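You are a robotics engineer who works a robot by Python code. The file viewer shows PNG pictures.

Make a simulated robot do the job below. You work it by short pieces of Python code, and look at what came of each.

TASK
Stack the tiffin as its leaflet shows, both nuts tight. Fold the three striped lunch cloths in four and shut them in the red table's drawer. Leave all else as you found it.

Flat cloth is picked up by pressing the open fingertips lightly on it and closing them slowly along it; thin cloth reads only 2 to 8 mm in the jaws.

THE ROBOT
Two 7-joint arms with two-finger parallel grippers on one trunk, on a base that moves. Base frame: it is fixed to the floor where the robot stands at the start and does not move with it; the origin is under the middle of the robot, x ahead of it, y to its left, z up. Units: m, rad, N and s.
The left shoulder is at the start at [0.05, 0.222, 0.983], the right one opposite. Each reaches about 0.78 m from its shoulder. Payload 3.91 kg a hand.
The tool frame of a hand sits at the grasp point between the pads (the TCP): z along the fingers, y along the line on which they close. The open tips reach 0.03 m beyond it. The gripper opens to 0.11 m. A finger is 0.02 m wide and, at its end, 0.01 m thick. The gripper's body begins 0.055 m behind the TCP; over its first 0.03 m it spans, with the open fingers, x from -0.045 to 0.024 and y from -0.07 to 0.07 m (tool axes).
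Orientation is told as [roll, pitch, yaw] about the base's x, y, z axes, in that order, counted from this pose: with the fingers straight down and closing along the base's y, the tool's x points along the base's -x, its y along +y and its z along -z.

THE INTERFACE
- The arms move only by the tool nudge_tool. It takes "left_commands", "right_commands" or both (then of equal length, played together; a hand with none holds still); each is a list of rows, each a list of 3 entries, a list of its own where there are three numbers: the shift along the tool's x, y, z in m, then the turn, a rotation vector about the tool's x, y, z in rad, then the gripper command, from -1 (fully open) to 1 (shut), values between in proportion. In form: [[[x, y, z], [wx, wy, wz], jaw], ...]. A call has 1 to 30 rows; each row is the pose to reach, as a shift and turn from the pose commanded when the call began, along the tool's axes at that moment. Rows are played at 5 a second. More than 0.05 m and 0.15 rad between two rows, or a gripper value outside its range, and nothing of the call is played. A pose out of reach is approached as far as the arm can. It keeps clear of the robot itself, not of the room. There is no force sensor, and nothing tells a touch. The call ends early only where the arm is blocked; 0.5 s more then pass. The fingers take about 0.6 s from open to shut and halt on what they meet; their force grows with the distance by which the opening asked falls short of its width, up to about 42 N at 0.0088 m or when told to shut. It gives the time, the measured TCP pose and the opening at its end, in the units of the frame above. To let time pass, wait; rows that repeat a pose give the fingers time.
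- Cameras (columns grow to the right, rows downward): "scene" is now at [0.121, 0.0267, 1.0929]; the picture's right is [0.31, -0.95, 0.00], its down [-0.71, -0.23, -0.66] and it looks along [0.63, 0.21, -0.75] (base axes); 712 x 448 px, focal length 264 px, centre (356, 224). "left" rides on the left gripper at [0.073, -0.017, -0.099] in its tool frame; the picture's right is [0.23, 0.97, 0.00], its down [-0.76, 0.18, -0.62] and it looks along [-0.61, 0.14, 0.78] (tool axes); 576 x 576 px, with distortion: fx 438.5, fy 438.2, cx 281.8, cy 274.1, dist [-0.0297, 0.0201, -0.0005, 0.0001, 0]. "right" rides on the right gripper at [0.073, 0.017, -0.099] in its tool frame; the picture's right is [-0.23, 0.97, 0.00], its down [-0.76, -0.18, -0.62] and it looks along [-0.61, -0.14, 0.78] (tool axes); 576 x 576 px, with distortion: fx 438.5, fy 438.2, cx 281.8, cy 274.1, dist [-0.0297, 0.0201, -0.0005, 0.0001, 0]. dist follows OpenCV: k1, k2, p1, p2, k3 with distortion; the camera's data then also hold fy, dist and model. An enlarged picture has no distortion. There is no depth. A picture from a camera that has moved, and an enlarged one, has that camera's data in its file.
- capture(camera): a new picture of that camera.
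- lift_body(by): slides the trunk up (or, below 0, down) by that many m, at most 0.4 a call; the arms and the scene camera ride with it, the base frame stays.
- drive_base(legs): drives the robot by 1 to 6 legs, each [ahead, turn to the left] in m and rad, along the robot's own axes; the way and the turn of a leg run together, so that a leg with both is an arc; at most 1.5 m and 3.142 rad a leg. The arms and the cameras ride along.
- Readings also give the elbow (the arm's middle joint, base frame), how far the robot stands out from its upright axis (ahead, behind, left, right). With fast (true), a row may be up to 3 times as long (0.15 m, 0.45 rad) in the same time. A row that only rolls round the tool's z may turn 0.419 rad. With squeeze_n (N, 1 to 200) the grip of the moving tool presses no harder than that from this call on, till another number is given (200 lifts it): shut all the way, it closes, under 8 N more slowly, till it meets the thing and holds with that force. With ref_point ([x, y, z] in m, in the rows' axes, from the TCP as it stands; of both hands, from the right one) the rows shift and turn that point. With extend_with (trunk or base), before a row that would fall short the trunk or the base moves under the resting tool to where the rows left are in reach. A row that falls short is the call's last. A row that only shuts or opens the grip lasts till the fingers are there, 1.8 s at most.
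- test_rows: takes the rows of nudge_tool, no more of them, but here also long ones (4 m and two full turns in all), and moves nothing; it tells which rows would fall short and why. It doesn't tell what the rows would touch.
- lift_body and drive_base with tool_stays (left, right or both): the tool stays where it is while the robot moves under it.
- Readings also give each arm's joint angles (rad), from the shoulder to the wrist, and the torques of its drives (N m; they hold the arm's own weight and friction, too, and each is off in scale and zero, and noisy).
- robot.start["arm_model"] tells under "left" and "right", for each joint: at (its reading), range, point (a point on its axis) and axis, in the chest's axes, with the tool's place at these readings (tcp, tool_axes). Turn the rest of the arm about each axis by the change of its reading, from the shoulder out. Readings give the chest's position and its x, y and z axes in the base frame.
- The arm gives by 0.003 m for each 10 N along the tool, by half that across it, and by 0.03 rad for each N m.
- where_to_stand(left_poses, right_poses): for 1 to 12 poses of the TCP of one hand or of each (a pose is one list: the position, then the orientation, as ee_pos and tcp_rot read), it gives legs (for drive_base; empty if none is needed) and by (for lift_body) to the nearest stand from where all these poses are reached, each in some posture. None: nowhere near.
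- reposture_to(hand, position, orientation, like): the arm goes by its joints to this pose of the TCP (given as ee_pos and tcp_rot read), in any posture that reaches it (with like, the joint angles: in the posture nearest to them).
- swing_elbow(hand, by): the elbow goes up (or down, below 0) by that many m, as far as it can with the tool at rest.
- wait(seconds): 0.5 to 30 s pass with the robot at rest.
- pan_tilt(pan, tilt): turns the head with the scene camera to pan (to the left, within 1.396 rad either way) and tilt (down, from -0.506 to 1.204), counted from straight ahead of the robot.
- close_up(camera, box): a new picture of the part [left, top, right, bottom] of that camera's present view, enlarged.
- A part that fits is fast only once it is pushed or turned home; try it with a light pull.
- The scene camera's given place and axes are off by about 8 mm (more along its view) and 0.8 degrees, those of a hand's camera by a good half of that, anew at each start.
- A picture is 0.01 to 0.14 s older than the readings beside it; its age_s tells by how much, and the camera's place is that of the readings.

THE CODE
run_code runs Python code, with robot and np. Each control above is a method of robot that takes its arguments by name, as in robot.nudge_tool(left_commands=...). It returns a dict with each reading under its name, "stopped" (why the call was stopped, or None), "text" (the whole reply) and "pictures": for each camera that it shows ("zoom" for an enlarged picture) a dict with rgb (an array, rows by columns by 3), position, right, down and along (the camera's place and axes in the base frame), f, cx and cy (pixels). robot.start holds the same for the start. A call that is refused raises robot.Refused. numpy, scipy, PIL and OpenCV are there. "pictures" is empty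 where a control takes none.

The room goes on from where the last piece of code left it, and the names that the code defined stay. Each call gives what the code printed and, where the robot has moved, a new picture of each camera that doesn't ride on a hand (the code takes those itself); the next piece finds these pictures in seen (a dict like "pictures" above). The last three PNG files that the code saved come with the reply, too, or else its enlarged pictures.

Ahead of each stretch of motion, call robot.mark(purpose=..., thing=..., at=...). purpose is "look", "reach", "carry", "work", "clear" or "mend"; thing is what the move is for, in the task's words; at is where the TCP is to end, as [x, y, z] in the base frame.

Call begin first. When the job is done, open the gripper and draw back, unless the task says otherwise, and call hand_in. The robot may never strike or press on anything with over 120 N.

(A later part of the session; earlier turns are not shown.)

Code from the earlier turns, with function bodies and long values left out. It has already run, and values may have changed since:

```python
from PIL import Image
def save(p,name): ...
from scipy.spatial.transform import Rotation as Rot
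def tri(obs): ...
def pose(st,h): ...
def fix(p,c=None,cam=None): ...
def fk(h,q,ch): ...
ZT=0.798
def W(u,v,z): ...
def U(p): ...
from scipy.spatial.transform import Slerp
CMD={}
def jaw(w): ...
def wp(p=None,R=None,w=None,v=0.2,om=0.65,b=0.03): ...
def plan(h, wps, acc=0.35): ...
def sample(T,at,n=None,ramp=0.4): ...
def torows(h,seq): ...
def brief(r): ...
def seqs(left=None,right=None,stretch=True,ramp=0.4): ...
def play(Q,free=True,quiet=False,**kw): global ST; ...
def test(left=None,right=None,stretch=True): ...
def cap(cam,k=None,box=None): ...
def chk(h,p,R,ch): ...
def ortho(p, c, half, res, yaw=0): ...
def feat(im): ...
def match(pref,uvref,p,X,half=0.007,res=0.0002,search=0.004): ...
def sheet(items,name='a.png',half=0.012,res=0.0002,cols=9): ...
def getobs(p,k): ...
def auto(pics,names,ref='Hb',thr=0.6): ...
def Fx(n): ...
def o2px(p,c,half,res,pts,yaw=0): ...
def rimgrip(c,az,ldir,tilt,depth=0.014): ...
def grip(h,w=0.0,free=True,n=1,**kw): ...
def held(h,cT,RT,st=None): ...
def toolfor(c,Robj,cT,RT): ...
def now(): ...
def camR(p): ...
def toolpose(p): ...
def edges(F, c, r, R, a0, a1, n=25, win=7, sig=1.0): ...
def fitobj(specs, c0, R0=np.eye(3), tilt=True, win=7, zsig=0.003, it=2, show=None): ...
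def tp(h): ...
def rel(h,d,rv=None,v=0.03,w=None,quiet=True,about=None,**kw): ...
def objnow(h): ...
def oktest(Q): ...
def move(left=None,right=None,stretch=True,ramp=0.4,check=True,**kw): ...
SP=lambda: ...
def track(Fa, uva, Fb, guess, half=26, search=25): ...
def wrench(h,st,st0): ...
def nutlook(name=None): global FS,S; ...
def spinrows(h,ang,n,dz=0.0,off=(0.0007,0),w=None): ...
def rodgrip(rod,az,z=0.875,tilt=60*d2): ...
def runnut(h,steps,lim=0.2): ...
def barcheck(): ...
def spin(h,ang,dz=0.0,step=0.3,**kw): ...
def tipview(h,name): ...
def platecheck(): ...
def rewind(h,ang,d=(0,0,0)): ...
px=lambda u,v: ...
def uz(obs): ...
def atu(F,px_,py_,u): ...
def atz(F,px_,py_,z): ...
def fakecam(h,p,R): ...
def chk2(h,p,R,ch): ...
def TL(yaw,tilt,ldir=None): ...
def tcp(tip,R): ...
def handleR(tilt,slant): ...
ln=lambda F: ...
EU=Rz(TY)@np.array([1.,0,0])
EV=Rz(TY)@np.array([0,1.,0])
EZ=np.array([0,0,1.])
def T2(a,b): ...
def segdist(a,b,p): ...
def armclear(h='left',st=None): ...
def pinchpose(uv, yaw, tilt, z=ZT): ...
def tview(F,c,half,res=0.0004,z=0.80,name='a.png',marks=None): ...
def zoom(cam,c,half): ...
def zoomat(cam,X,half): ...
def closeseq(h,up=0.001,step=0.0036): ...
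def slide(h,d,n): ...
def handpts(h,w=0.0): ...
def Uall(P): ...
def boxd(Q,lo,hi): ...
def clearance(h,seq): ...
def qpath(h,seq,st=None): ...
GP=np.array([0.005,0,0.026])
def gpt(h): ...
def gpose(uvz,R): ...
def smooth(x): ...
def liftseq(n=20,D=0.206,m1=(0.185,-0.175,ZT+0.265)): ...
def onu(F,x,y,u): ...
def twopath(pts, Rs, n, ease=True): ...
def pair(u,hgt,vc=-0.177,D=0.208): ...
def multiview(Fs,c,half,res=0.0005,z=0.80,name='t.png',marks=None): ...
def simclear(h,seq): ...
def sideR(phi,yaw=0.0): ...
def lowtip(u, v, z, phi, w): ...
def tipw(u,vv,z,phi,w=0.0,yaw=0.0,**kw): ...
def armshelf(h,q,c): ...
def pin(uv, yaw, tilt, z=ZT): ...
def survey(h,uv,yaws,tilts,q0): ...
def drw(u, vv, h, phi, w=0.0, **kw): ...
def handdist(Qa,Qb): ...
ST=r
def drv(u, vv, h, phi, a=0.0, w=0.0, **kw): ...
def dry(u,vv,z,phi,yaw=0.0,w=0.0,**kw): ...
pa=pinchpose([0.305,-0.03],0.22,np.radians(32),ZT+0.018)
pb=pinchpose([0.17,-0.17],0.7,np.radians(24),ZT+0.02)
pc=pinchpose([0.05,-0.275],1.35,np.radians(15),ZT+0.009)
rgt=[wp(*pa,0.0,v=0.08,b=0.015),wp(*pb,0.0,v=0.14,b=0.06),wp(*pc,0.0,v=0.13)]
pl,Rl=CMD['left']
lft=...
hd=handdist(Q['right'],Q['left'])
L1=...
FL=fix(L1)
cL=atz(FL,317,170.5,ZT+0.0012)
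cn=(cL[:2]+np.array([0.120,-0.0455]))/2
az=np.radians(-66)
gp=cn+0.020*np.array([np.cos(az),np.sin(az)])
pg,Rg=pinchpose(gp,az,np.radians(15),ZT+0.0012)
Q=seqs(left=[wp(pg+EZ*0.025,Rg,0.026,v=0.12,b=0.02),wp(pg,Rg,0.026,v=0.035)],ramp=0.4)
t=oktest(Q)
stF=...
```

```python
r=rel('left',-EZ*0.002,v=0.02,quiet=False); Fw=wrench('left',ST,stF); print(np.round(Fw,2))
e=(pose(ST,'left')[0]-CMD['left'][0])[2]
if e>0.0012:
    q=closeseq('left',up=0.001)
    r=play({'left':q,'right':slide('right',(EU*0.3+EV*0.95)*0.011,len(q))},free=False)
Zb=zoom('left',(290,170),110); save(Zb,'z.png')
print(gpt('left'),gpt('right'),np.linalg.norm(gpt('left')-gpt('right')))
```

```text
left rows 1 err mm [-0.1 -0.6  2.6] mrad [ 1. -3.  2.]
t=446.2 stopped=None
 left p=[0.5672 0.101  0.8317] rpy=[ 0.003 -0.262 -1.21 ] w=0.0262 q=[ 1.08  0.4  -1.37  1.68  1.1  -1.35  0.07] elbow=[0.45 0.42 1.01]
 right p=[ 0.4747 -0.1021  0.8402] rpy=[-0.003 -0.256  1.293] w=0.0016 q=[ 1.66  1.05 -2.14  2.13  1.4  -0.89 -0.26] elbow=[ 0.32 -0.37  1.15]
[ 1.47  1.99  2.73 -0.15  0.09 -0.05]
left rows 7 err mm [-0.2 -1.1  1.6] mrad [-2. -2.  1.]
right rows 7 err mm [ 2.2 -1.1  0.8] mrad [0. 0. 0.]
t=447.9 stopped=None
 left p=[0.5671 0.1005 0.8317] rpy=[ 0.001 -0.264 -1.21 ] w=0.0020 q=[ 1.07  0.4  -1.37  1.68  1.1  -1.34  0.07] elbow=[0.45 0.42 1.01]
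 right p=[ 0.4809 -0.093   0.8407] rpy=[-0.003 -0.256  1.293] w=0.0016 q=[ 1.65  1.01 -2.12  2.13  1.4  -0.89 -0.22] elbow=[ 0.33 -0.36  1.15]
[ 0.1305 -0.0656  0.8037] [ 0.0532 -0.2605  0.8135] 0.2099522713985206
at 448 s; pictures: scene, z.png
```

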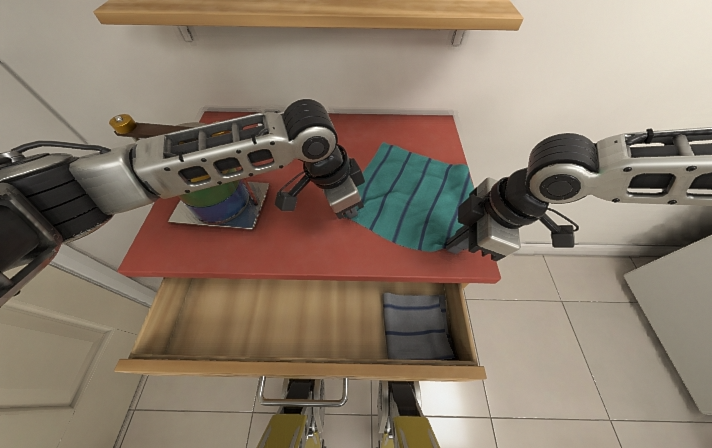

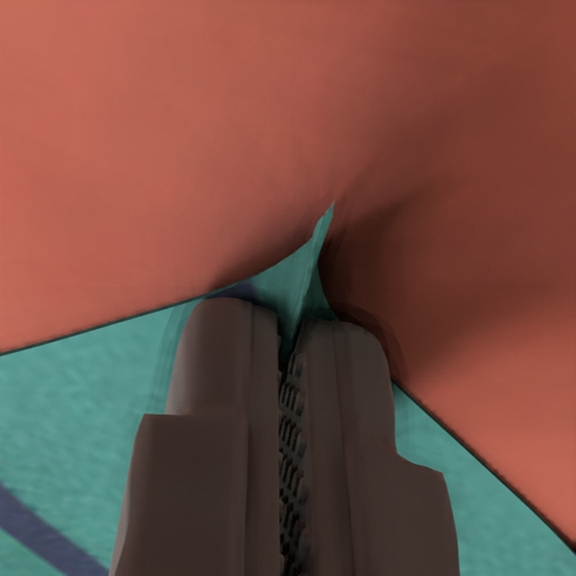

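```python
VC=-0.2265; DD=0.212
Q=twopath([((0.11,-0.08,ZT+0.09),(0.055,-0.282,ZT+0.09)),pair(0.025,0.265,VC,DD)],(TL(-0.785,0),TL(1.72,0)),14)
for h in Q: print(h,clearance(h,Q[h]),qpath(h,Q[h]),min(simclear(h,Q[h])))
print([round(float(np.linalg.norm((a[0]+a[1]@GP)-(b[0]+b[1]@GP))),3) for a,b in zip(Q['left'],Q['right'])])
t=oktest(Q); print(t)
if 'short' not in t:
    robot.mark(purpose='work',thing='teal striped lunch cloth',at=Q['right'][-1][0].tolist())
    r=play(Q)
    L1=cap('left'); R1c=cap('right'); Image.fromarray(np.hstack([L1['rgb'],R1c['rgb']])).save('h.png')
    S1=cap('scene',2,[330,60,686,290]); save(S1,'s.png')
```

```text
left {'shelf': 0.141, 'tiffin': 0.067, 'table': 0.084, 'wall': 0.262, 'front': 0.202} maxe=0.0002 qmin=[ 1.08  0.03 -1.37  1.68  1.1  -1.99  0.08] qmax=[ 1.6   0.4  -1.14  1.79  1.66 -1.36  0.92] end=[ 1.6   0.03 -1.15  1.71  1.66 -1.99  0.92] 0.038
right {'shelf': 0.197, 'tiffin': 0.346, 'table': 0.093, 'wall': 0.339, 'front': 0.161} maxe=0.0000 qmin=[ 1.66  1.01 -2.12  2.13  1.41 -1.71 -0.7 ] qmax=[ 2.26  1.14 -1.85  2.2   2.   -0.9  -0.23] end=[ 2.26  1.14 -1.85  2.16  2.   -1.71 -0.7 ] 0.356
[0.21, 0.21, 0.209, 0.209, 0.209, 0.209, 0.209, 0.21, 0.21, 0.21, 0.211, 0.211, 0.212, 0.212]
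every row is in reach
left rows 14 err mm [-0.8 -0.5 -2.2] mrad [-6.  0.  2.]
right rows 14 err mm [ 1.6 -2.5 -0.4] mrad [ 6. -3. -7.]
t=451.1 stopped=None
 left p=[0.4619 0.047  1.0868] rpy=[-0.004 -0.004 -0.842] w=0.0020 q=[ 1.82  0.11 -1.37  1.71  1.85 -1.74  0.87] elbow=[0.49 0.33 1.22]
 right p=[ 0.448  -0.1579  1.0886] rpy=[-0.004 -0.006  1.654] w=0.0016 q=[ 2.28  1.14 -1.87  2.16  2.01 -1.7  -0.71] elbow=[ 0.27 -0.38  1.23]
at 452 s; pictures: scene, h.png, s.png
```

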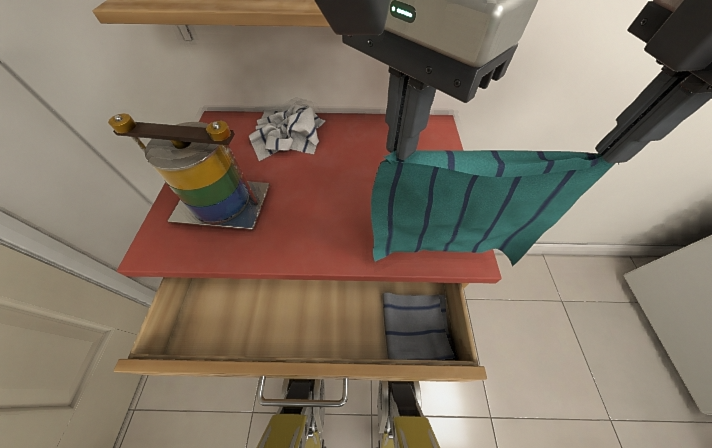

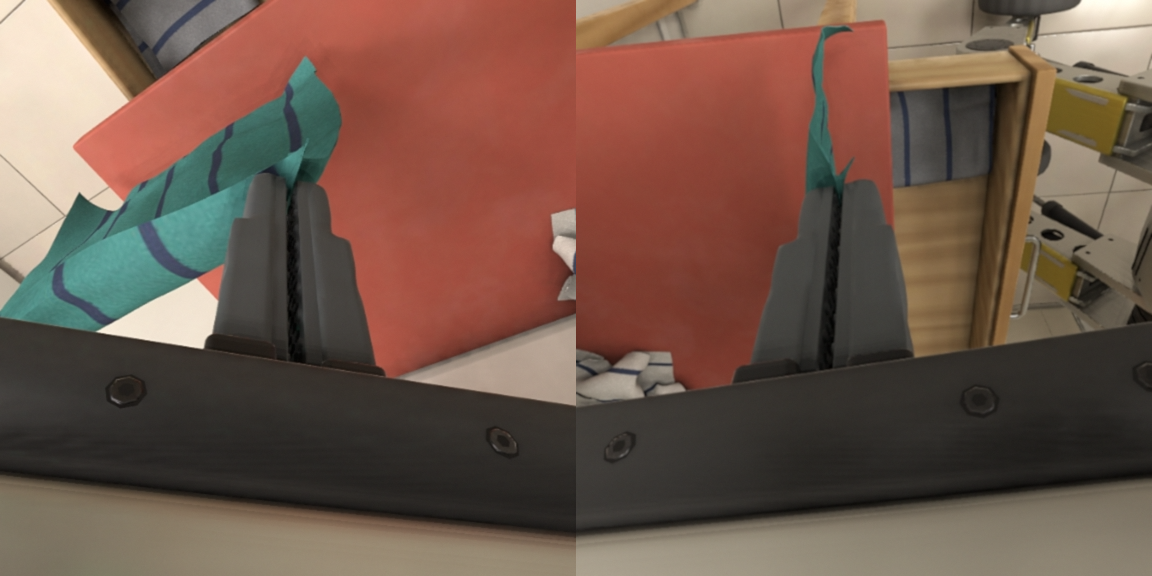

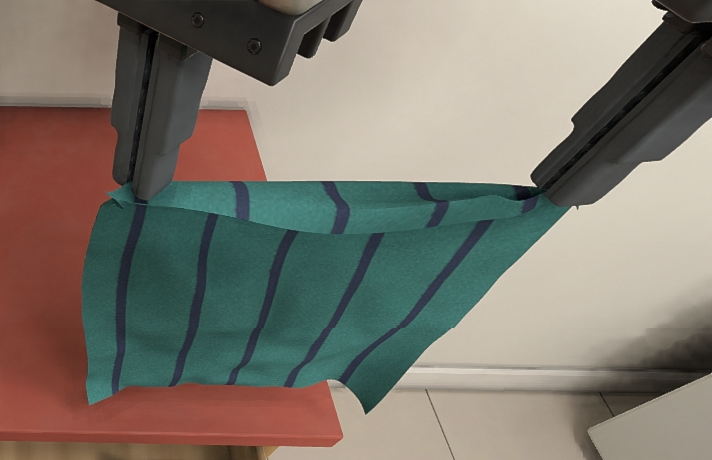

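```python
FS=fix(S1); FL=fix(L1); FR=fix(R1c)
X,e=tri([(FS,90,405),(FL,307,56)]); print('low left',np.round(U(X),4),e)
X,e=tri([(FS,366,413),(FL,79,193),(FR,851-576,31)]); print('low right',np.round(U(X),4),e)
X,e=tri([(FS,233,384),(FL,190,178)]); print('mid?',np.round(U(X),4),e)
print(np.round(onu(FS,233,384,0.035),3),np.round(onu(FS,233,384,0.03),3))
X,e=tri([(FS,108,193),(FL,309,143)]); print('top left',np.round(U(X),4),e)
X,e=tri([(FS,577,208),(FR,854-576,158)]); print('top right',np.round(U(X),4),e)
print(gpt('left'),gpt('right'))
```

```text
low left [ 0.0684 -0.1231  0.7089] [0.0, 0.0]
low right [ 0.0245 -0.3451  0.8271] [0.0126, 0.0097, 0.005]
mid? [ 0.1088 -0.299   0.6997] [0.0118, 0.0118]
[ 0.035 -0.238  0.829] [ 0.03  -0.234  0.839]
top left [ 0.0148 -0.1065  1.0617] [0.0004, 0.0004]
top right [ 0.0226 -0.342   1.05  ] [0.0001, 0.0001]
[ 0.0243 -0.1212  1.0608] [ 0.0268 -0.3347  1.0626]
at 452 s; pictures: none, as the robot has not moved
```

```python
Q=twopath([pair(0.04,0.243,VC,DD),pair(0.09,0.213,VC,DD),pair(0.19,0.12,VC,DD)],(TL(-0.785,0),TL(1.72,0)),14)
for h in Q: print(h,clearance(h,Q[h]),qpath(h,Q[h]),min(simclear(h,Q[h])))
t=oktest(Q); print(t)
if 'short' not in t:
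    robot.mark(purpose='work',thing='teal striped lunch cloth',at=Q['right'][-1][0].tolist())
    r=play(Q)
    L1=cap('left'); R1c=cap('right'); Image.fromarray(np.hstack([L1['rgb'],R1c['rgb']])).save('h.png')
    S1=cap('scene',3,[320,100,557,290]); save(S1,'s.png')
    multiview([fix(S1),fix(L1),fix(R1c)],(0.11,-0.23),(0.09,0.16),0.0004)
```

```text
left {'shelf': 0.05, 'tiffin': 0.151, 'table': 0.201, 'wall': 0.192, 'front': 0.309} maxe=0.0002 qmin=[ 1.56 -0.02 -1.6   1.08  1.58 -1.74  0.31] qmax=[ 1.81  0.11 -1.38  1.72  1.84 -1.54  0.87] end=[ 1.56 -0.02 -1.6   1.08  1.58 -1.54  0.31] 0.122
right {'shelf': 0.062, 'tiffin': 0.382, 'table': 0.201, 'wall': 0.205, 'front': 0.309} maxe=0.0002 qmin=[ 1.85  0.79 -2.01  1.56  1.77 -1.69 -1.01] qmax=[ 2.28  1.14 -1.88  2.16  1.99 -1.33 -0.71] end=[ 1.85  0.79 -2.01  1.56  1.77 -1.33 -1.01] 0.389
every row is in reach
left rows 14 err mm [0.8 0.2 1.5] mrad [4. 5. 1.]
right rows 14 err mm [-0.1  2.3  1.2] mrad [-8.  3.  4.]
t=457.8 stopped=None
 left p=[0.6282 0.038  0.9455] rpy=[-0.001  0.006 -0.843] w=0.0020 q=[ 1.55 -0.02 -1.57  1.06  1.56 -1.57  0.3 ] elbow=[0.49 0.29 1.14]
 right p=[ 0.611  -0.1628  0.9452] rpy=[0.004 0.008 1.665] w=0.0016 q=[ 1.84  0.78 -1.99  1.56  1.76 -1.35 -1.01] elbow=[ 0.38 -0.32  1.19]
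at 458 s; pictures: scene, h.png, s.png, t.png
```

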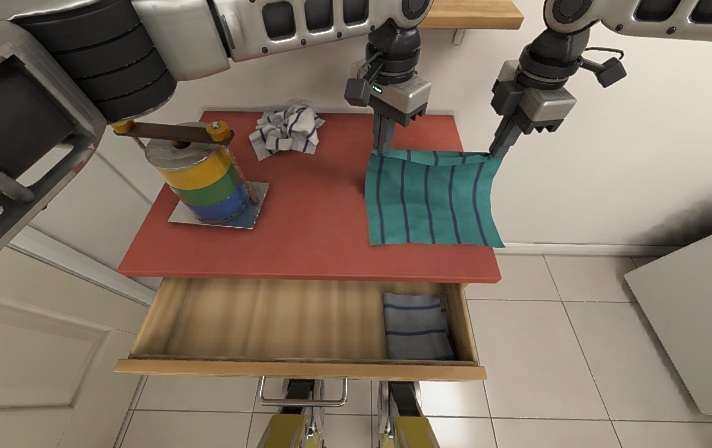

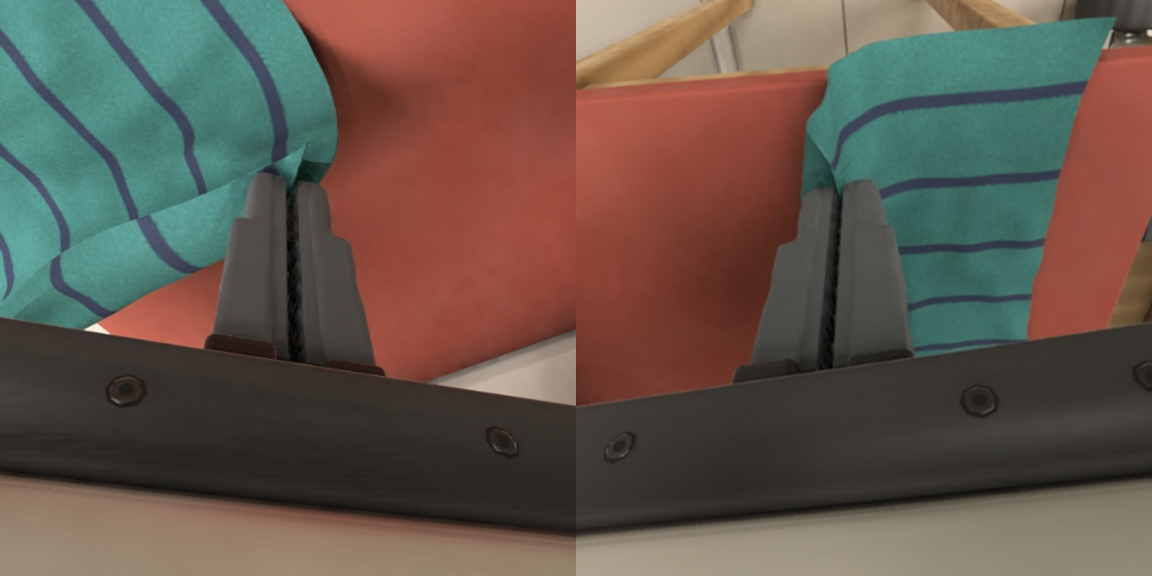

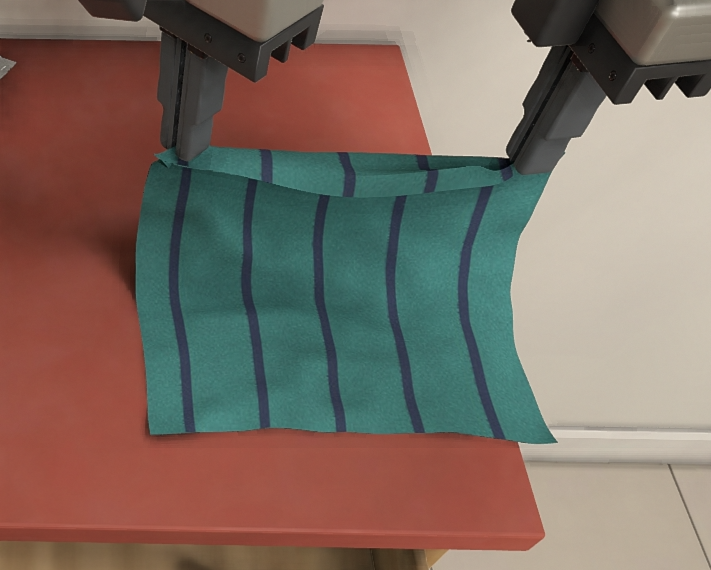

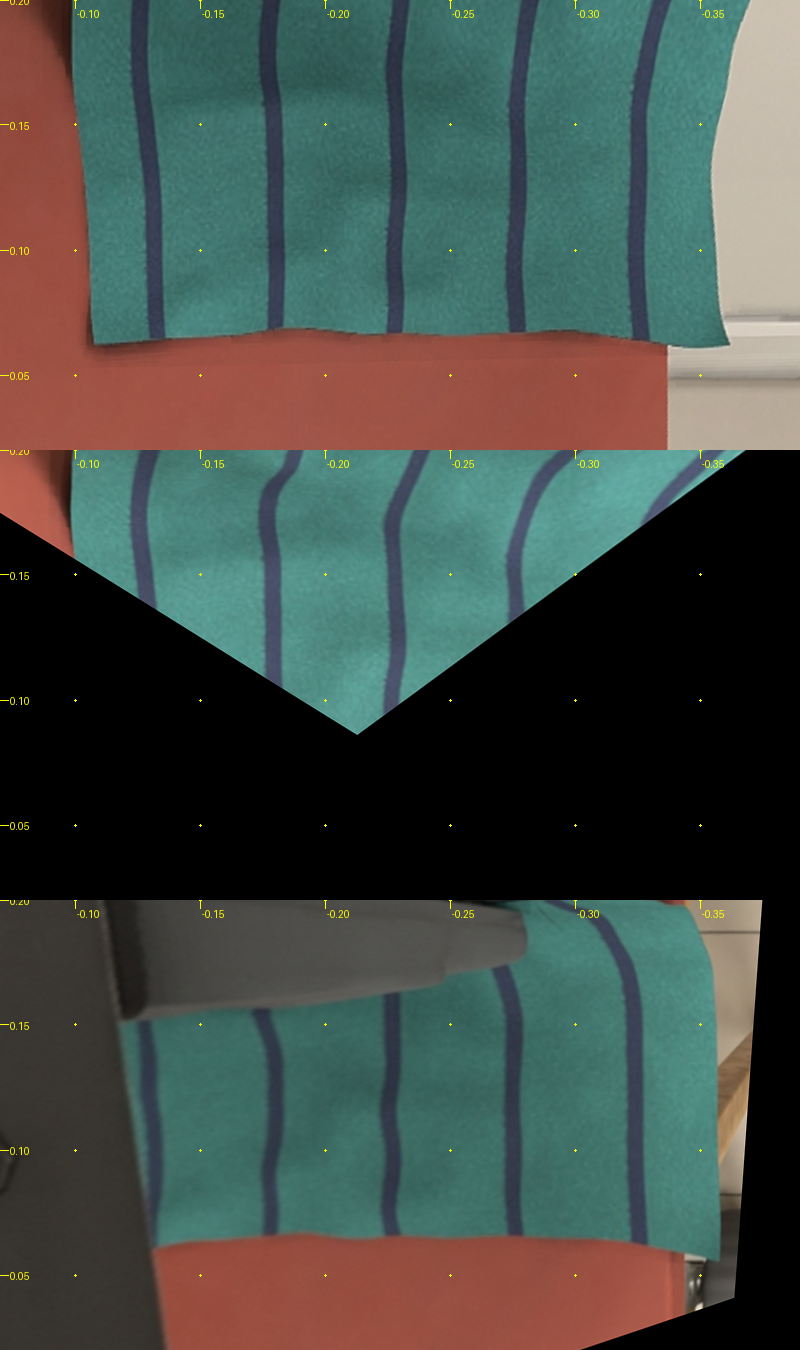

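```python
VC=-0.233; DD=0.213
Q=twopath([pair(0.15,0.095,-0.23,DD),pair(0.108,0.062,VC,DD),pair(0.076,0.034,VC,DD)],(TL(-0.785,np.radians(8)),TL(1.72,np.radians(12))),11)
for h in Q: print(h,clearance(h,Q[h]),qpath(h,Q[h]),min(simclear(h,Q[h])))
t=oktest(Q); print(t)
if 'short' not in t:
    robot.mark(purpose='work',thing='teal striped lunch cloth',at=Q['right'][-1][0].tolist())
    r=play(Q)
    L1=cap('left'); R1c=cap('right'); Image.fromarray(np.hstack([L1['rgb'],R1c['rgb']])).save('h.png')
    S1=zoom('scene',(435,215),62); save(S1,'s.png')
    multiview([S1,fix(L1),fix(R1c)],(0.12,-0.23),(0.09,0.16),0.0004)
```

```text
left {'shelf': 0.052, 'tiffin': 0.151, 'table': 0.112, 'wall': 0.194, 'front': 0.181} maxe=0.0001 qmin=[ 1.4  -0.01 -1.71  1.09  1.28 -1.56  0.31] qmax=[ 1.55  0.16 -1.57  1.71  1.55 -1.33  0.8 ] end=[ 1.4   0.16 -1.71  1.71  1.28 -1.33  0.8 ] 0.086
right {'shelf': 0.065, 'tiffin': 0.382, 'table': 0.112, 'wall': 0.208, 'front': 0.203} maxe=0.0000 qmin=[ 1.7   0.8  -2.08  1.58  1.66 -1.35 -1.  ] qmax=[ 1.84  1.15 -1.99  1.96  1.76 -1.07 -0.97] end=[ 1.7   1.15 -2.08  1.96  1.66 -1.07 -0.98] 0.386
every row is in reach
left rows 11 err mm [ 2.   0.8 -2. ] mrad [ 5. -1. -1.]
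right rows 11 err mm [-0.5 -0.6 -2.1] mrad [-2. -2. -5.]
t=460.5 stopped=None
 left p=[0.5128 0.042  0.8564] rpy=[ 0.004 -0.137 -0.846] w=0.0020 q=[ 1.42  0.16 -1.73  1.7   1.3  -1.32  0.8 ] elbow=[0.49 0.35 1.1 ]
 right p=[ 0.4969 -0.1715  0.8564] rpy=[-0.002 -0.207  1.656] w=0.0016 q=[ 1.7   1.15 -2.08  1.97  1.65 -1.06 -0.97] elbow=[ 0.29 -0.38  1.15]
at 460 s; pictures: scene, h.png, s.png, t.png
```

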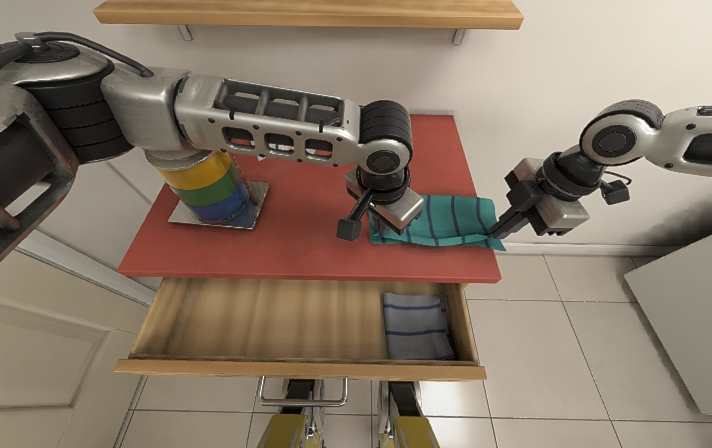

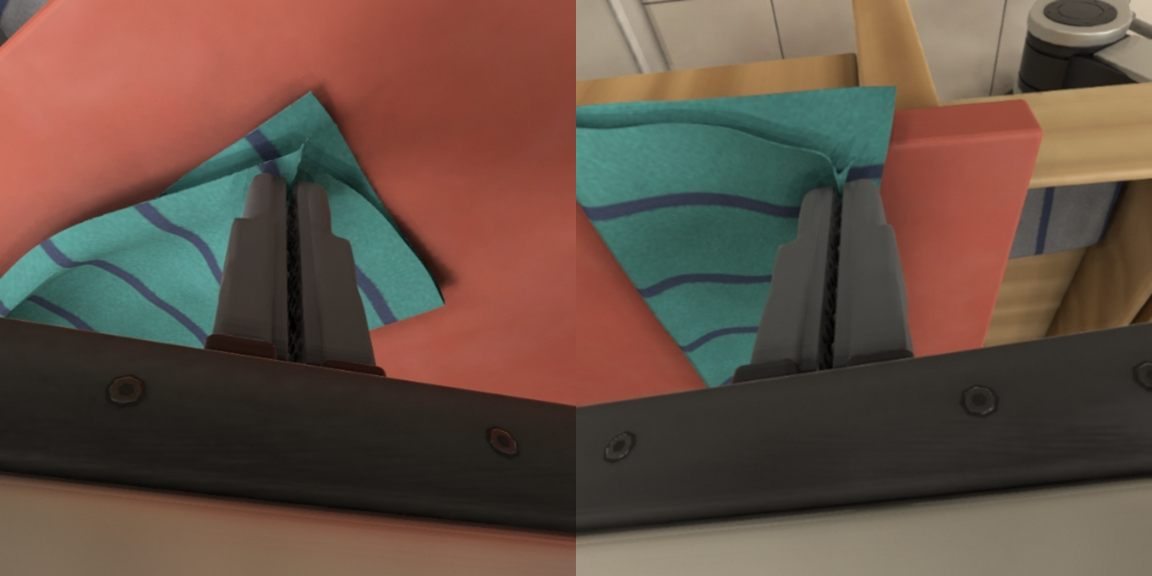

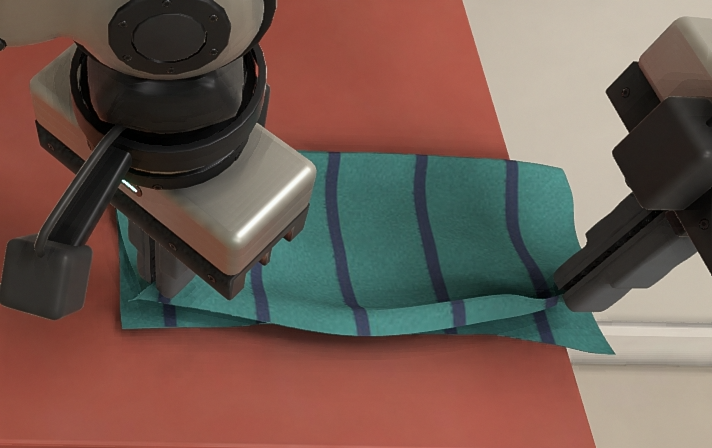

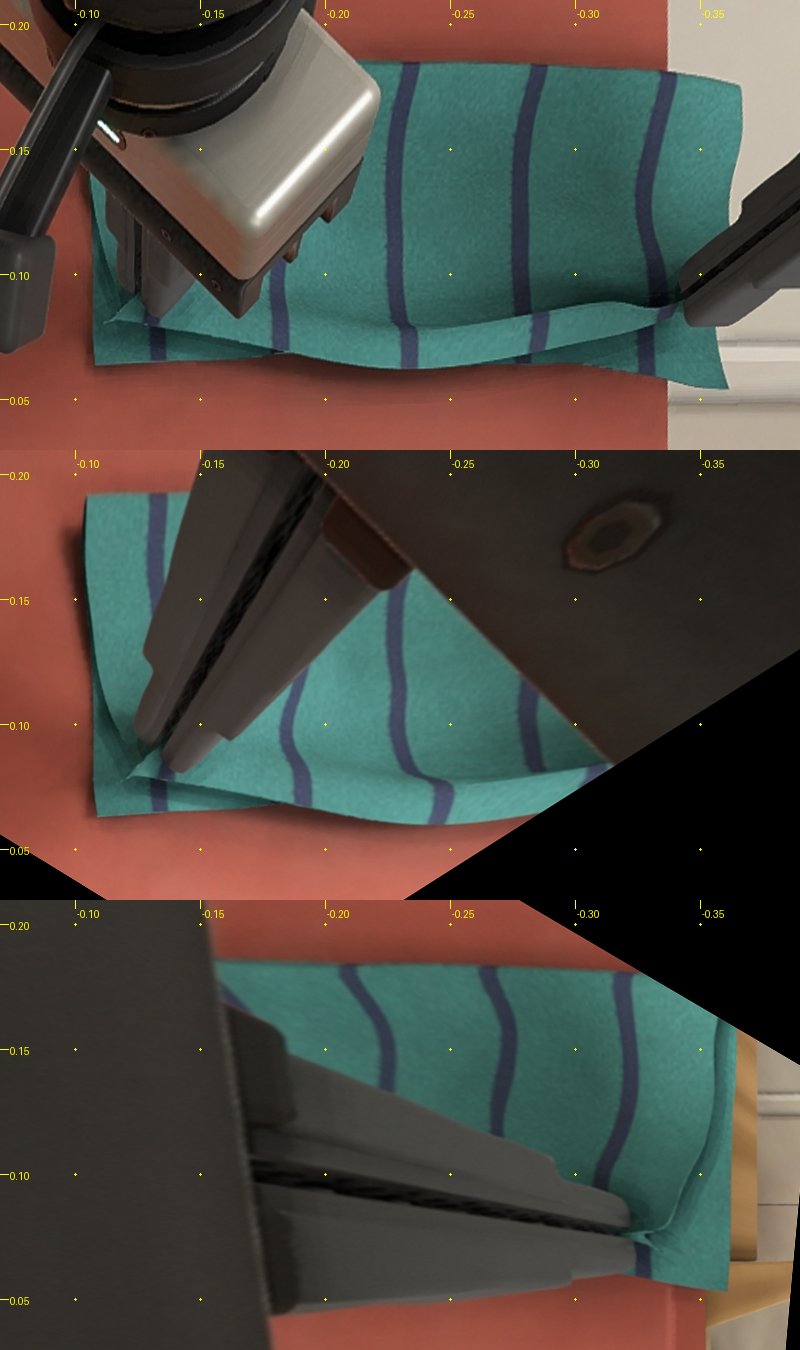

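```python
Q=twopath([((0.081,-0.126,ZT+0.02),(0.079,-0.340,ZT+0.02)),((0.083,-0.126,ZT+0.0095),(0.080,-0.340,ZT+0.0105))],(TL(-0.785,np.radians(12)),TL(1.65,np.radians(15))),6)
for h in Q:
    p,R,w=Q[h][-1]; Q[h]+=[(p+EZ*0.0003*(i+1),R,w_) for i,w_ in enumerate((0.008,0.015,0.022,0.028))]
    p,R,w=Q[h][-1]; Q[h]+=[(p+EZ*0.006,R,w),(p+EZ*0.018,R,w),(p+EZ*0.03,R,w)]
t=oktest(Q); print(t)
if 'short' not in t:
    r=play(Q)
    L1=cap('left'); R1c=cap('right'); Image.fromarray(np.hstack([L1['rgb'],R1c['rgb']])).save('h.png')
    S1=zoom('scene',(435,215),62)
    multiview([S1,fix(R1c)],(0.12,-0.23),(0.09,0.16),0.0004)
```

```text
every row is in reach
left rows 13 err mm [-2.5  0.3  3.7] mrad [-4. -7. -0.]
right rows 13 err mm [-0.3 -1.1  0.4] mrad [1. 2. 4.]
t=463.7 stopped=None
 left p=[0.5141 0.043  0.8689] rpy=[ 0.003 -0.217 -0.845] w=0.0278 q=[ 1.42  0.2  -1.72  1.77  1.23 -1.28  0.84] elbow=[0.49 0.36 1.1 ]
 right p=[ 0.5011 -0.1741  0.8665] rpy=[ 0.002 -0.263  1.594] w=0.0274 q=[ 1.72  1.18 -2.07  1.95  1.72 -1.05 -0.98] elbow=[ 0.28 -0.39  1.15]
at 464 s; pictures: scene, h.png, t.png
```

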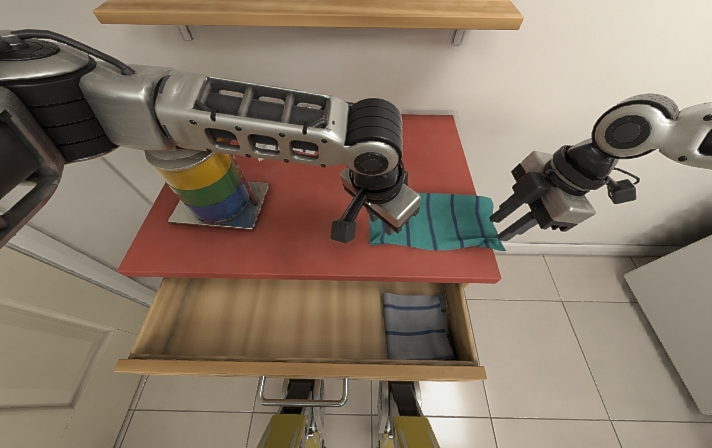

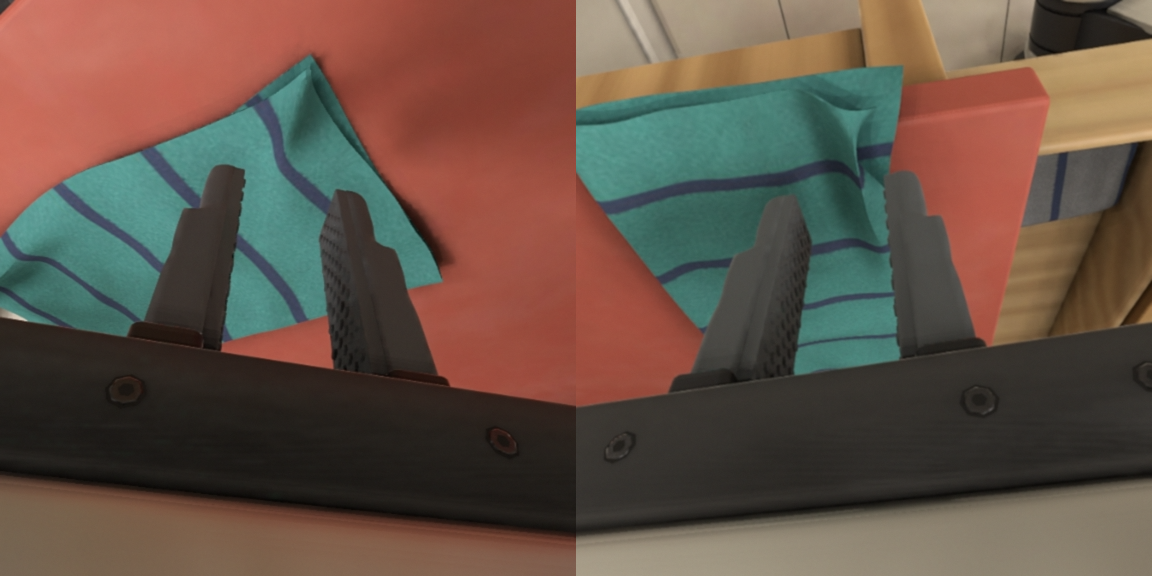

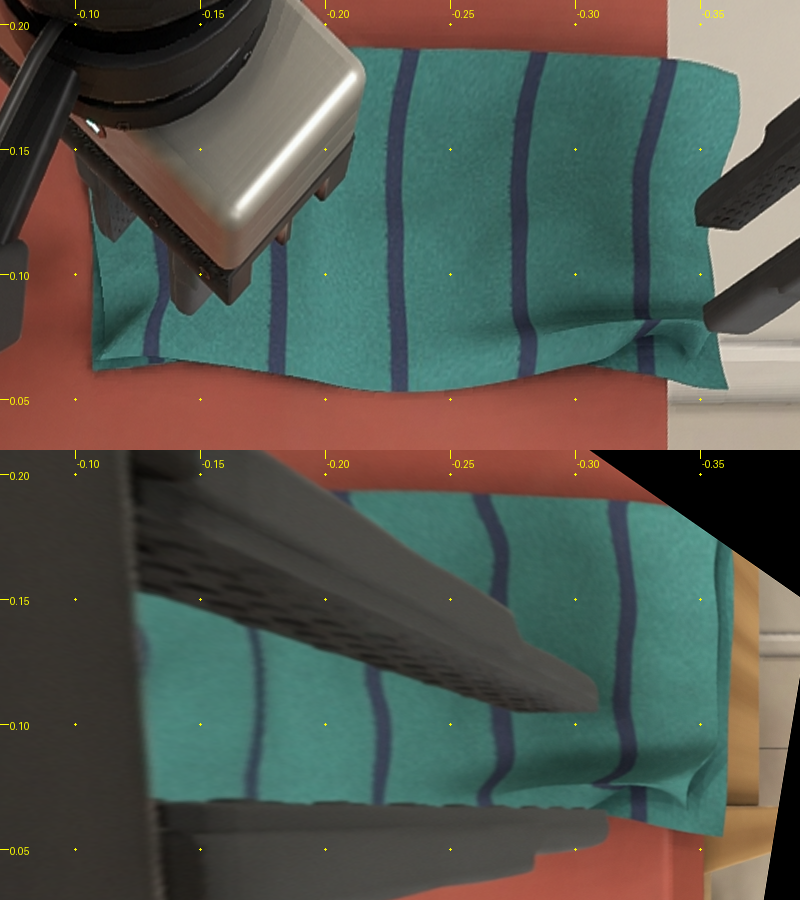

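```python
u_=0.122; PH=58
p0,R0=CMD['right']; pl,Rl=CMD['left']
Rmid=Slerp([0,1],Rot.from_matrix([R0,sideR(PH)]))(0.55).as_matrix()
rgt=[wp(W(0.105,-0.385,0.86),Rmid,0.04,v=0.1,om=0.7,b=0.02),wp(*lowtip(u_,-0.378,0.785,PH,0.05),v=0.08,om=0.7)]
lft=[wp(W(0.09,-0.09,1.02),TL(-0.7,np.radians(15)),0.028,v=0.18,b=0.06),wp(W(0.12,0.02,1.10),TL(-0.6,np.radians(18)),0.028,v=0.16,b=0.05),wp(W(0.14,0.14,1.11),TL(-0.6,np.radians(20)),0.028,v=0.14)]
Q=seqs(left=lft,right=rgt,ramp=0.5)
for h in Q: print(h,clearance(h,Q[h]),qpath(h,Q[h]),min(simclear(h,Q[h])))
t=oktest(Q); print(t)
if 'short' not in t:
    robot.mark(purpose='reach',thing='teal striped lunch cloth',at=lowtip(u_,-0.341,0.8,PH,0.002)[0].tolist())
    r=play(Q)
    ZR=zoom('right',(290,170),170); save(ZR,'z.png')
    ZS=zoom('scene',(475,222),42); save(ZS,'z2.png')
```

```text
left {'shelf': 0.121, 'tiffin': 0.076, 'table': 0.126, 'wall': 0.268, 'front': 0.188} maxe=0.0000 qmin=[ 1.43  0.21 -1.71  1.79  1.24 -1.6   0.34] qmax=[ 1.78  1.   -1.31  1.95  1.7  -1.29  0.87] end=[ 1.76  1.   -1.31  1.91  1.7  -1.6   0.34] 0.094
right {'shelf': 0.133, 'tiffin': 0.416, 'table': 0.112, 'wall': 0.269, 'front': 0.199} maxe=0.0001 qmin=[ 1.29  1.1  -2.07  1.21  1.74 -1.2  -0.98] qmax=[ 1.71  1.17 -1.96  1.93  2.84 -1.05 -0.54] end=[ 1.29  1.1  -1.96  1.21  2.84 -1.17 -0.54] 0.428
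every row is in reach
left rows 16 err mm [ 2.7 -0.4 -1.5] mrad [ 2.  5. -2.]
right rows 16 err mm [-1.7  1.4 -0.5] mrad [ 8.  2. -0.]
t=467.5 stopped=None
 left p=[0.5922 0.3041 1.1085] rpy=[-0.002 -0.344 -0.66 ] w=0.0278 q=[ 1.75  0.99 -1.31  1.9   1.69 -1.6   0.34] elbow=[0.39 0.56 1.18]
 right p=[ 0.5386 -0.2226  0.8218] rpy=[ 1.02   0.002 -0.059] w=0.0496 q=[ 1.09  1.12 -1.66  1.22  2.69 -1.21 -0.44] elbow=[ 0.29 -0.38  1.08]
at 468 s; pictures: scene, z.png, z2.png
```

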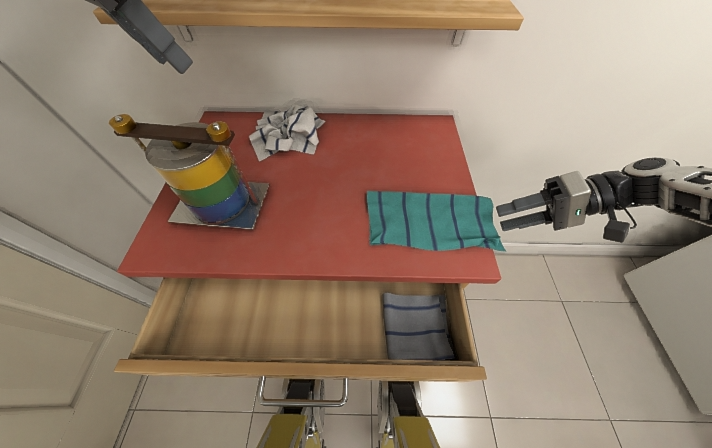

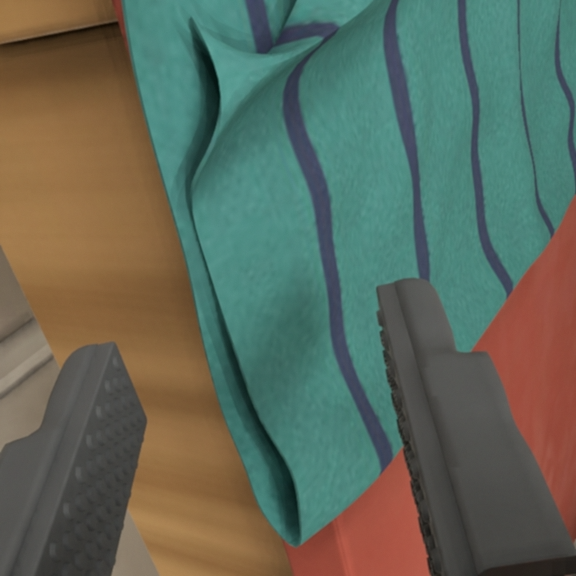

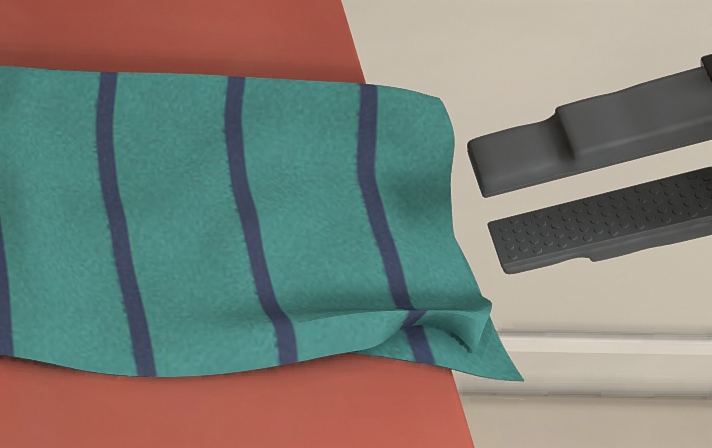

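```python
def match(Fa,pa,Fb,poly):
    # point pa of Fa against the polyline poly in Fb
    poly=np.array(poly,float); t=np.linspace(0,len(poly)-1,200); best=None
    for x,y in zip(np.interp(t,range(len(poly)),poly[:,0]),np.interp(t,range(len(poly)),poly[:,1])):
        X,e=tri([(Fa,*pa),(Fb,x,y)])
        if best is None or e[0]<best[1]: best=(X,e[0])
    return np.round(U(best[0]),4),best[1]
sil=[(440,98),(453,135),(452,180),(455,238),(475,275),(492,305),(505,340),(523,380)]
for pa in ((192,205),(215,300),(245,400),(285,470)): print('top',match(ZR,pa,ZS,sil))
for pa in ((150,130),(185,260),(205,350),(230,440),(265,520)): print('low',match(ZR,pa,ZS,sil))
```

```text
top (array([ 0.0918, -0.3582,  0.7988]), 0.0)
top (array([ 0.1124, -0.3565,  0.7957]), 0.0001)
top (array([ 0.1356, -0.3591,  0.7979]), 0.0)
top (array([ 0.153 , -0.3607,  0.8049]), 0.0001)
low (array([ 0.0774, -0.361 ,  0.7971]), 0.0)
low (array([ 0.1021, -0.3597,  0.7941]), 0.0001)
low (array([ 0.1232, -0.3594,  0.7913]), 0.0)
low (array([ 0.1446, -0.3632,  0.7935]), 0.0001)
low (array([ 0.166 , -0.3659,  0.7989]), 0.0001)
at 468 s; pictures: none, as the robot has not moved
```

```python
Q=seqs(right=[wp(*lowtip(u_,-0.368,0.774,PH,0.05),v=0.05,b=0.008),wp(*lowtip(u_,-0.343,0.776,PH,0.05),v=0.045)],ramp=0.3)
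Q['right']+=[lowtip(u_,-0.3425,0.782,PH,0.044),lowtip(u_,-0.3425,0.789,PH,0.036),lowtip(u_,-0.3425,0.795,PH,0.027),lowtip(u_,-0.342,0.799,PH,0.018),lowtip(u_,-0.342,0.801,PH,0.009),(lowtip(u_,-0.342,0.802,PH,0.002)[0],sideR(PH),0.0)]
t=oktest(Q); print(t)
if 'short' not in t:
    r=play(Q)
    ZR=zoom('right',(250,190),130); save(ZR,'z.png')
    ZS=zoom('scene',(475,222),42); save(ZS,'z2.png')
```

```text
every row is in reach
right rows 12 err mm [ 1.4 -1.1  2. ] mrad [ 3.  4. -0.]
t=470.3 stopped=None
 left p=[0.5921 0.3043 1.1086] rpy=[-0.002 -0.346 -0.659] w=0.0278 q=[ 1.75  0.99 -1.31  1.9   1.69 -1.6   0.34] elbow=[0.39 0.56 1.18]
 right p=[ 0.543  -0.2019  0.821 ] rpy=[ 1.015  0.004 -0.059] w=0.0023 q=[ 1.    1.11 -1.5   1.27  2.59 -1.17 -0.36] elbow=[ 0.28 -0.38  1.06]
at 470 s; pictures: scene, z.png, z2.png
```

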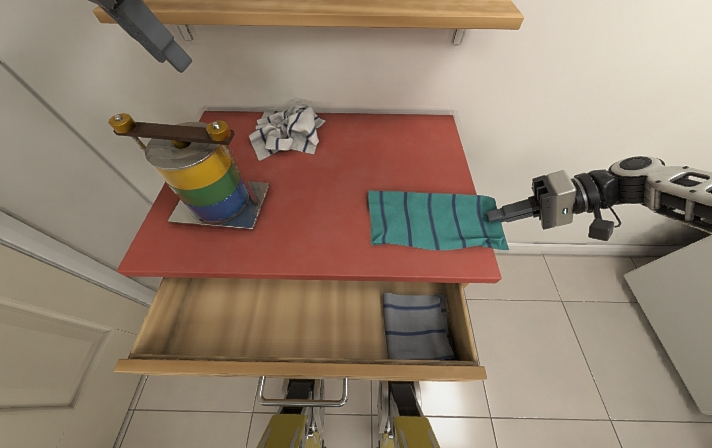

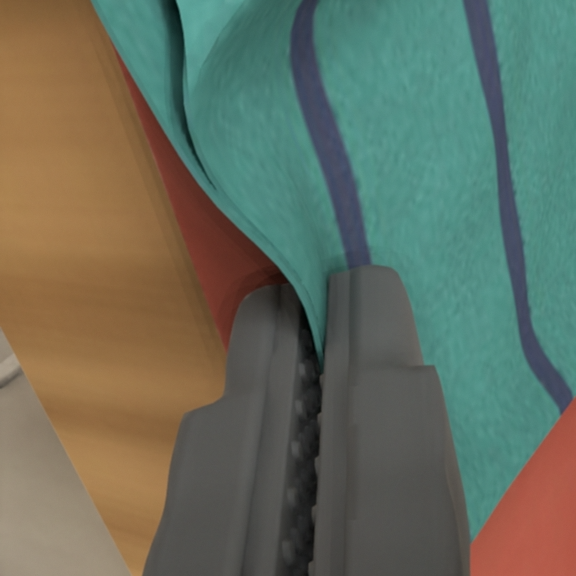

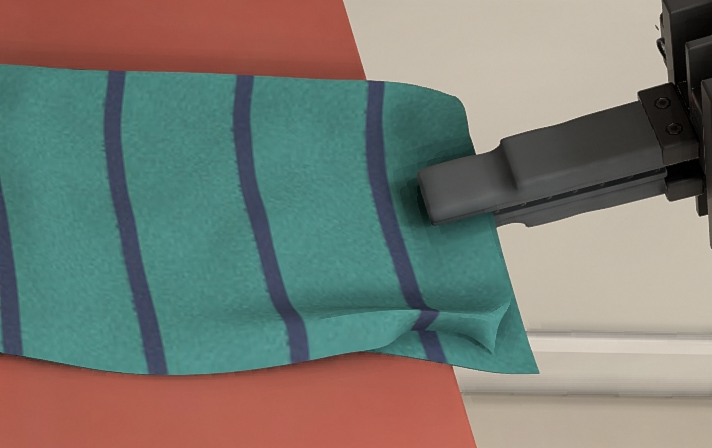

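```python
u_=0.112
out=[tipw(0.121,-0.352,0.84,55,v=0.07),tipw(0.116,-0.39,0.95,45,v=0.13),tipw(u_,-0.392,1.012,38,v=0.1)]
robot.mark(purpose='work',thing='teal striped lunch cloth',at=out[-1]['p'].tolist())
r=move(right=out,ramp=0.5)
R1c=cap('right'); save(R1c,'r.png')
ZS=zoom('scene',(545,170),100); save(ZS,'z2.png')
```

```text
right rows 13 err mm [-0.9  2.8 -2.7] mrad [-8. -5.  3.]
t=473.5 stopped=None
 left p=[0.5922 0.3042 1.1086] rpy=[-0.002 -0.346 -0.66 ] w=0.0278 q=[ 1.75  0.99 -1.31  1.9   1.69 -1.6   0.34] elbow=[0.39 0.56 1.18]
 right p=[ 0.5282 -0.2408  1.0333] rpy=[ 0.655 -0.005 -0.056] w=0.0023 q=[ 1.52  1.35 -1.38  1.63  2.19 -1.52  0.31] elbow=[ 0.24 -0.4   1.14]
at 473 s; pictures: scene, r.png, z2.png
```

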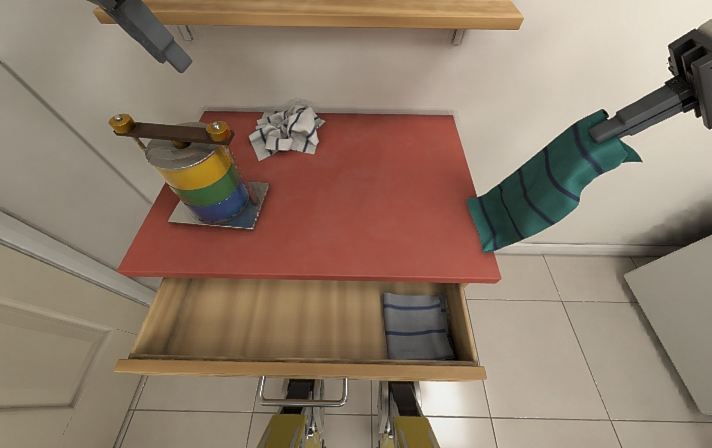

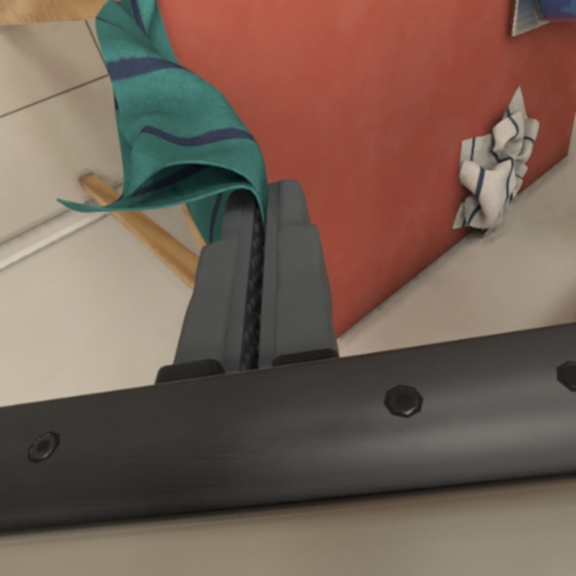

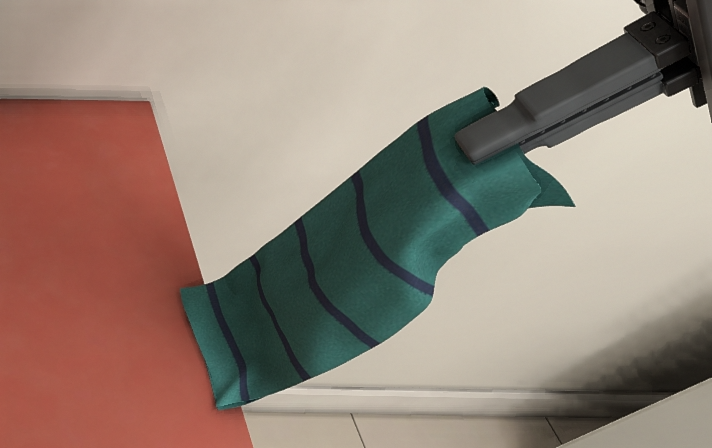

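```python
r=move(right=[tipw(u_,-0.415,1.03,38,v=0.06,b=0.008),tipw(u_,-0.405,0.985,36,v=0.08)],ramp=0.3,quiet=True)
Zc=zoom('scene',(545,190),100)
Xc=onu(Zc,356,224,0.11)
save(Zc,'z.png')
```

```text
at 475 s; pictures: scene, z.png
```

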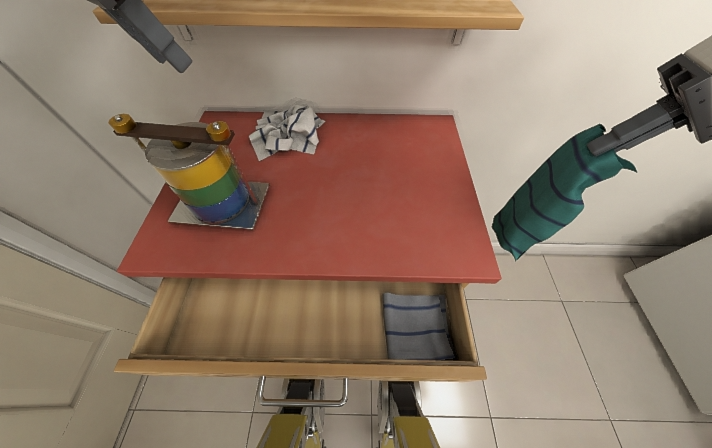

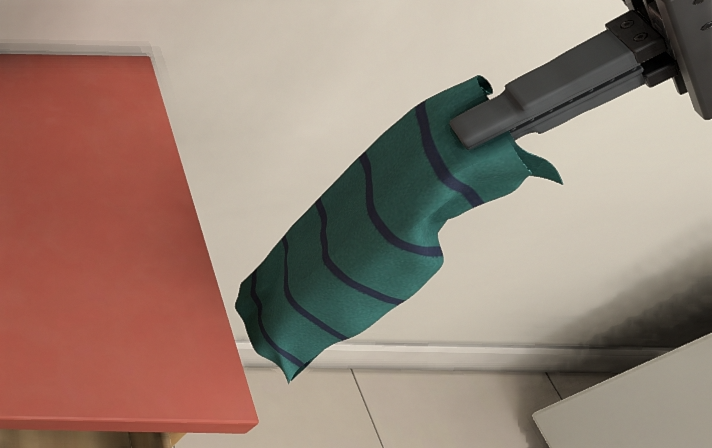

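```python
pull=[tipw(u_,-0.365,0.957,34,v=0.09),tipw(u_,-0.29,0.92,28,v=0.1),tipw(u_,-0.215,0.893,20,v=0.09),tipw(u_,-0.154,0.858,15,v=0.07)]
robot.mark(purpose='work',thing='teal striped lunch cloth',at=pull[-1]['p'].tolist())
r=move(right=pull,ramp=0.5)
R1c=cap('right'); save(R1c,'r.png')
ZS=zoom('scene',(450,215),60); save(ZS,'z2.png')
multiview([ZS],(0.11,-0.26),(0.085,0.14),0.0004,z=ZT+0.003)
```

```text
right rows 20 err mm [-0.5  1.8  2.1] mrad [ 3. -4. -1.]
t=479.8 stopped=None
 left p=[0.5922 0.3041 1.1086] rpy=[-0.002 -0.346 -0.66 ] w=0.0278 q=[ 1.75  0.99 -1.31  1.9   1.69 -1.6   0.34] elbow=[0.39 0.56 1.18]
 right p=[0.5433 0.0066 0.8895] rpy=[ 0.265 -0.004 -0.06 ] w=0.0023 q=[ 1.44  0.68 -1.64  1.86  1.52 -1.21  1.17] elbow=[ 0.4  -0.29  1.11]
at 480 s; pictures: scene, r.png, z2.png, t.png
```

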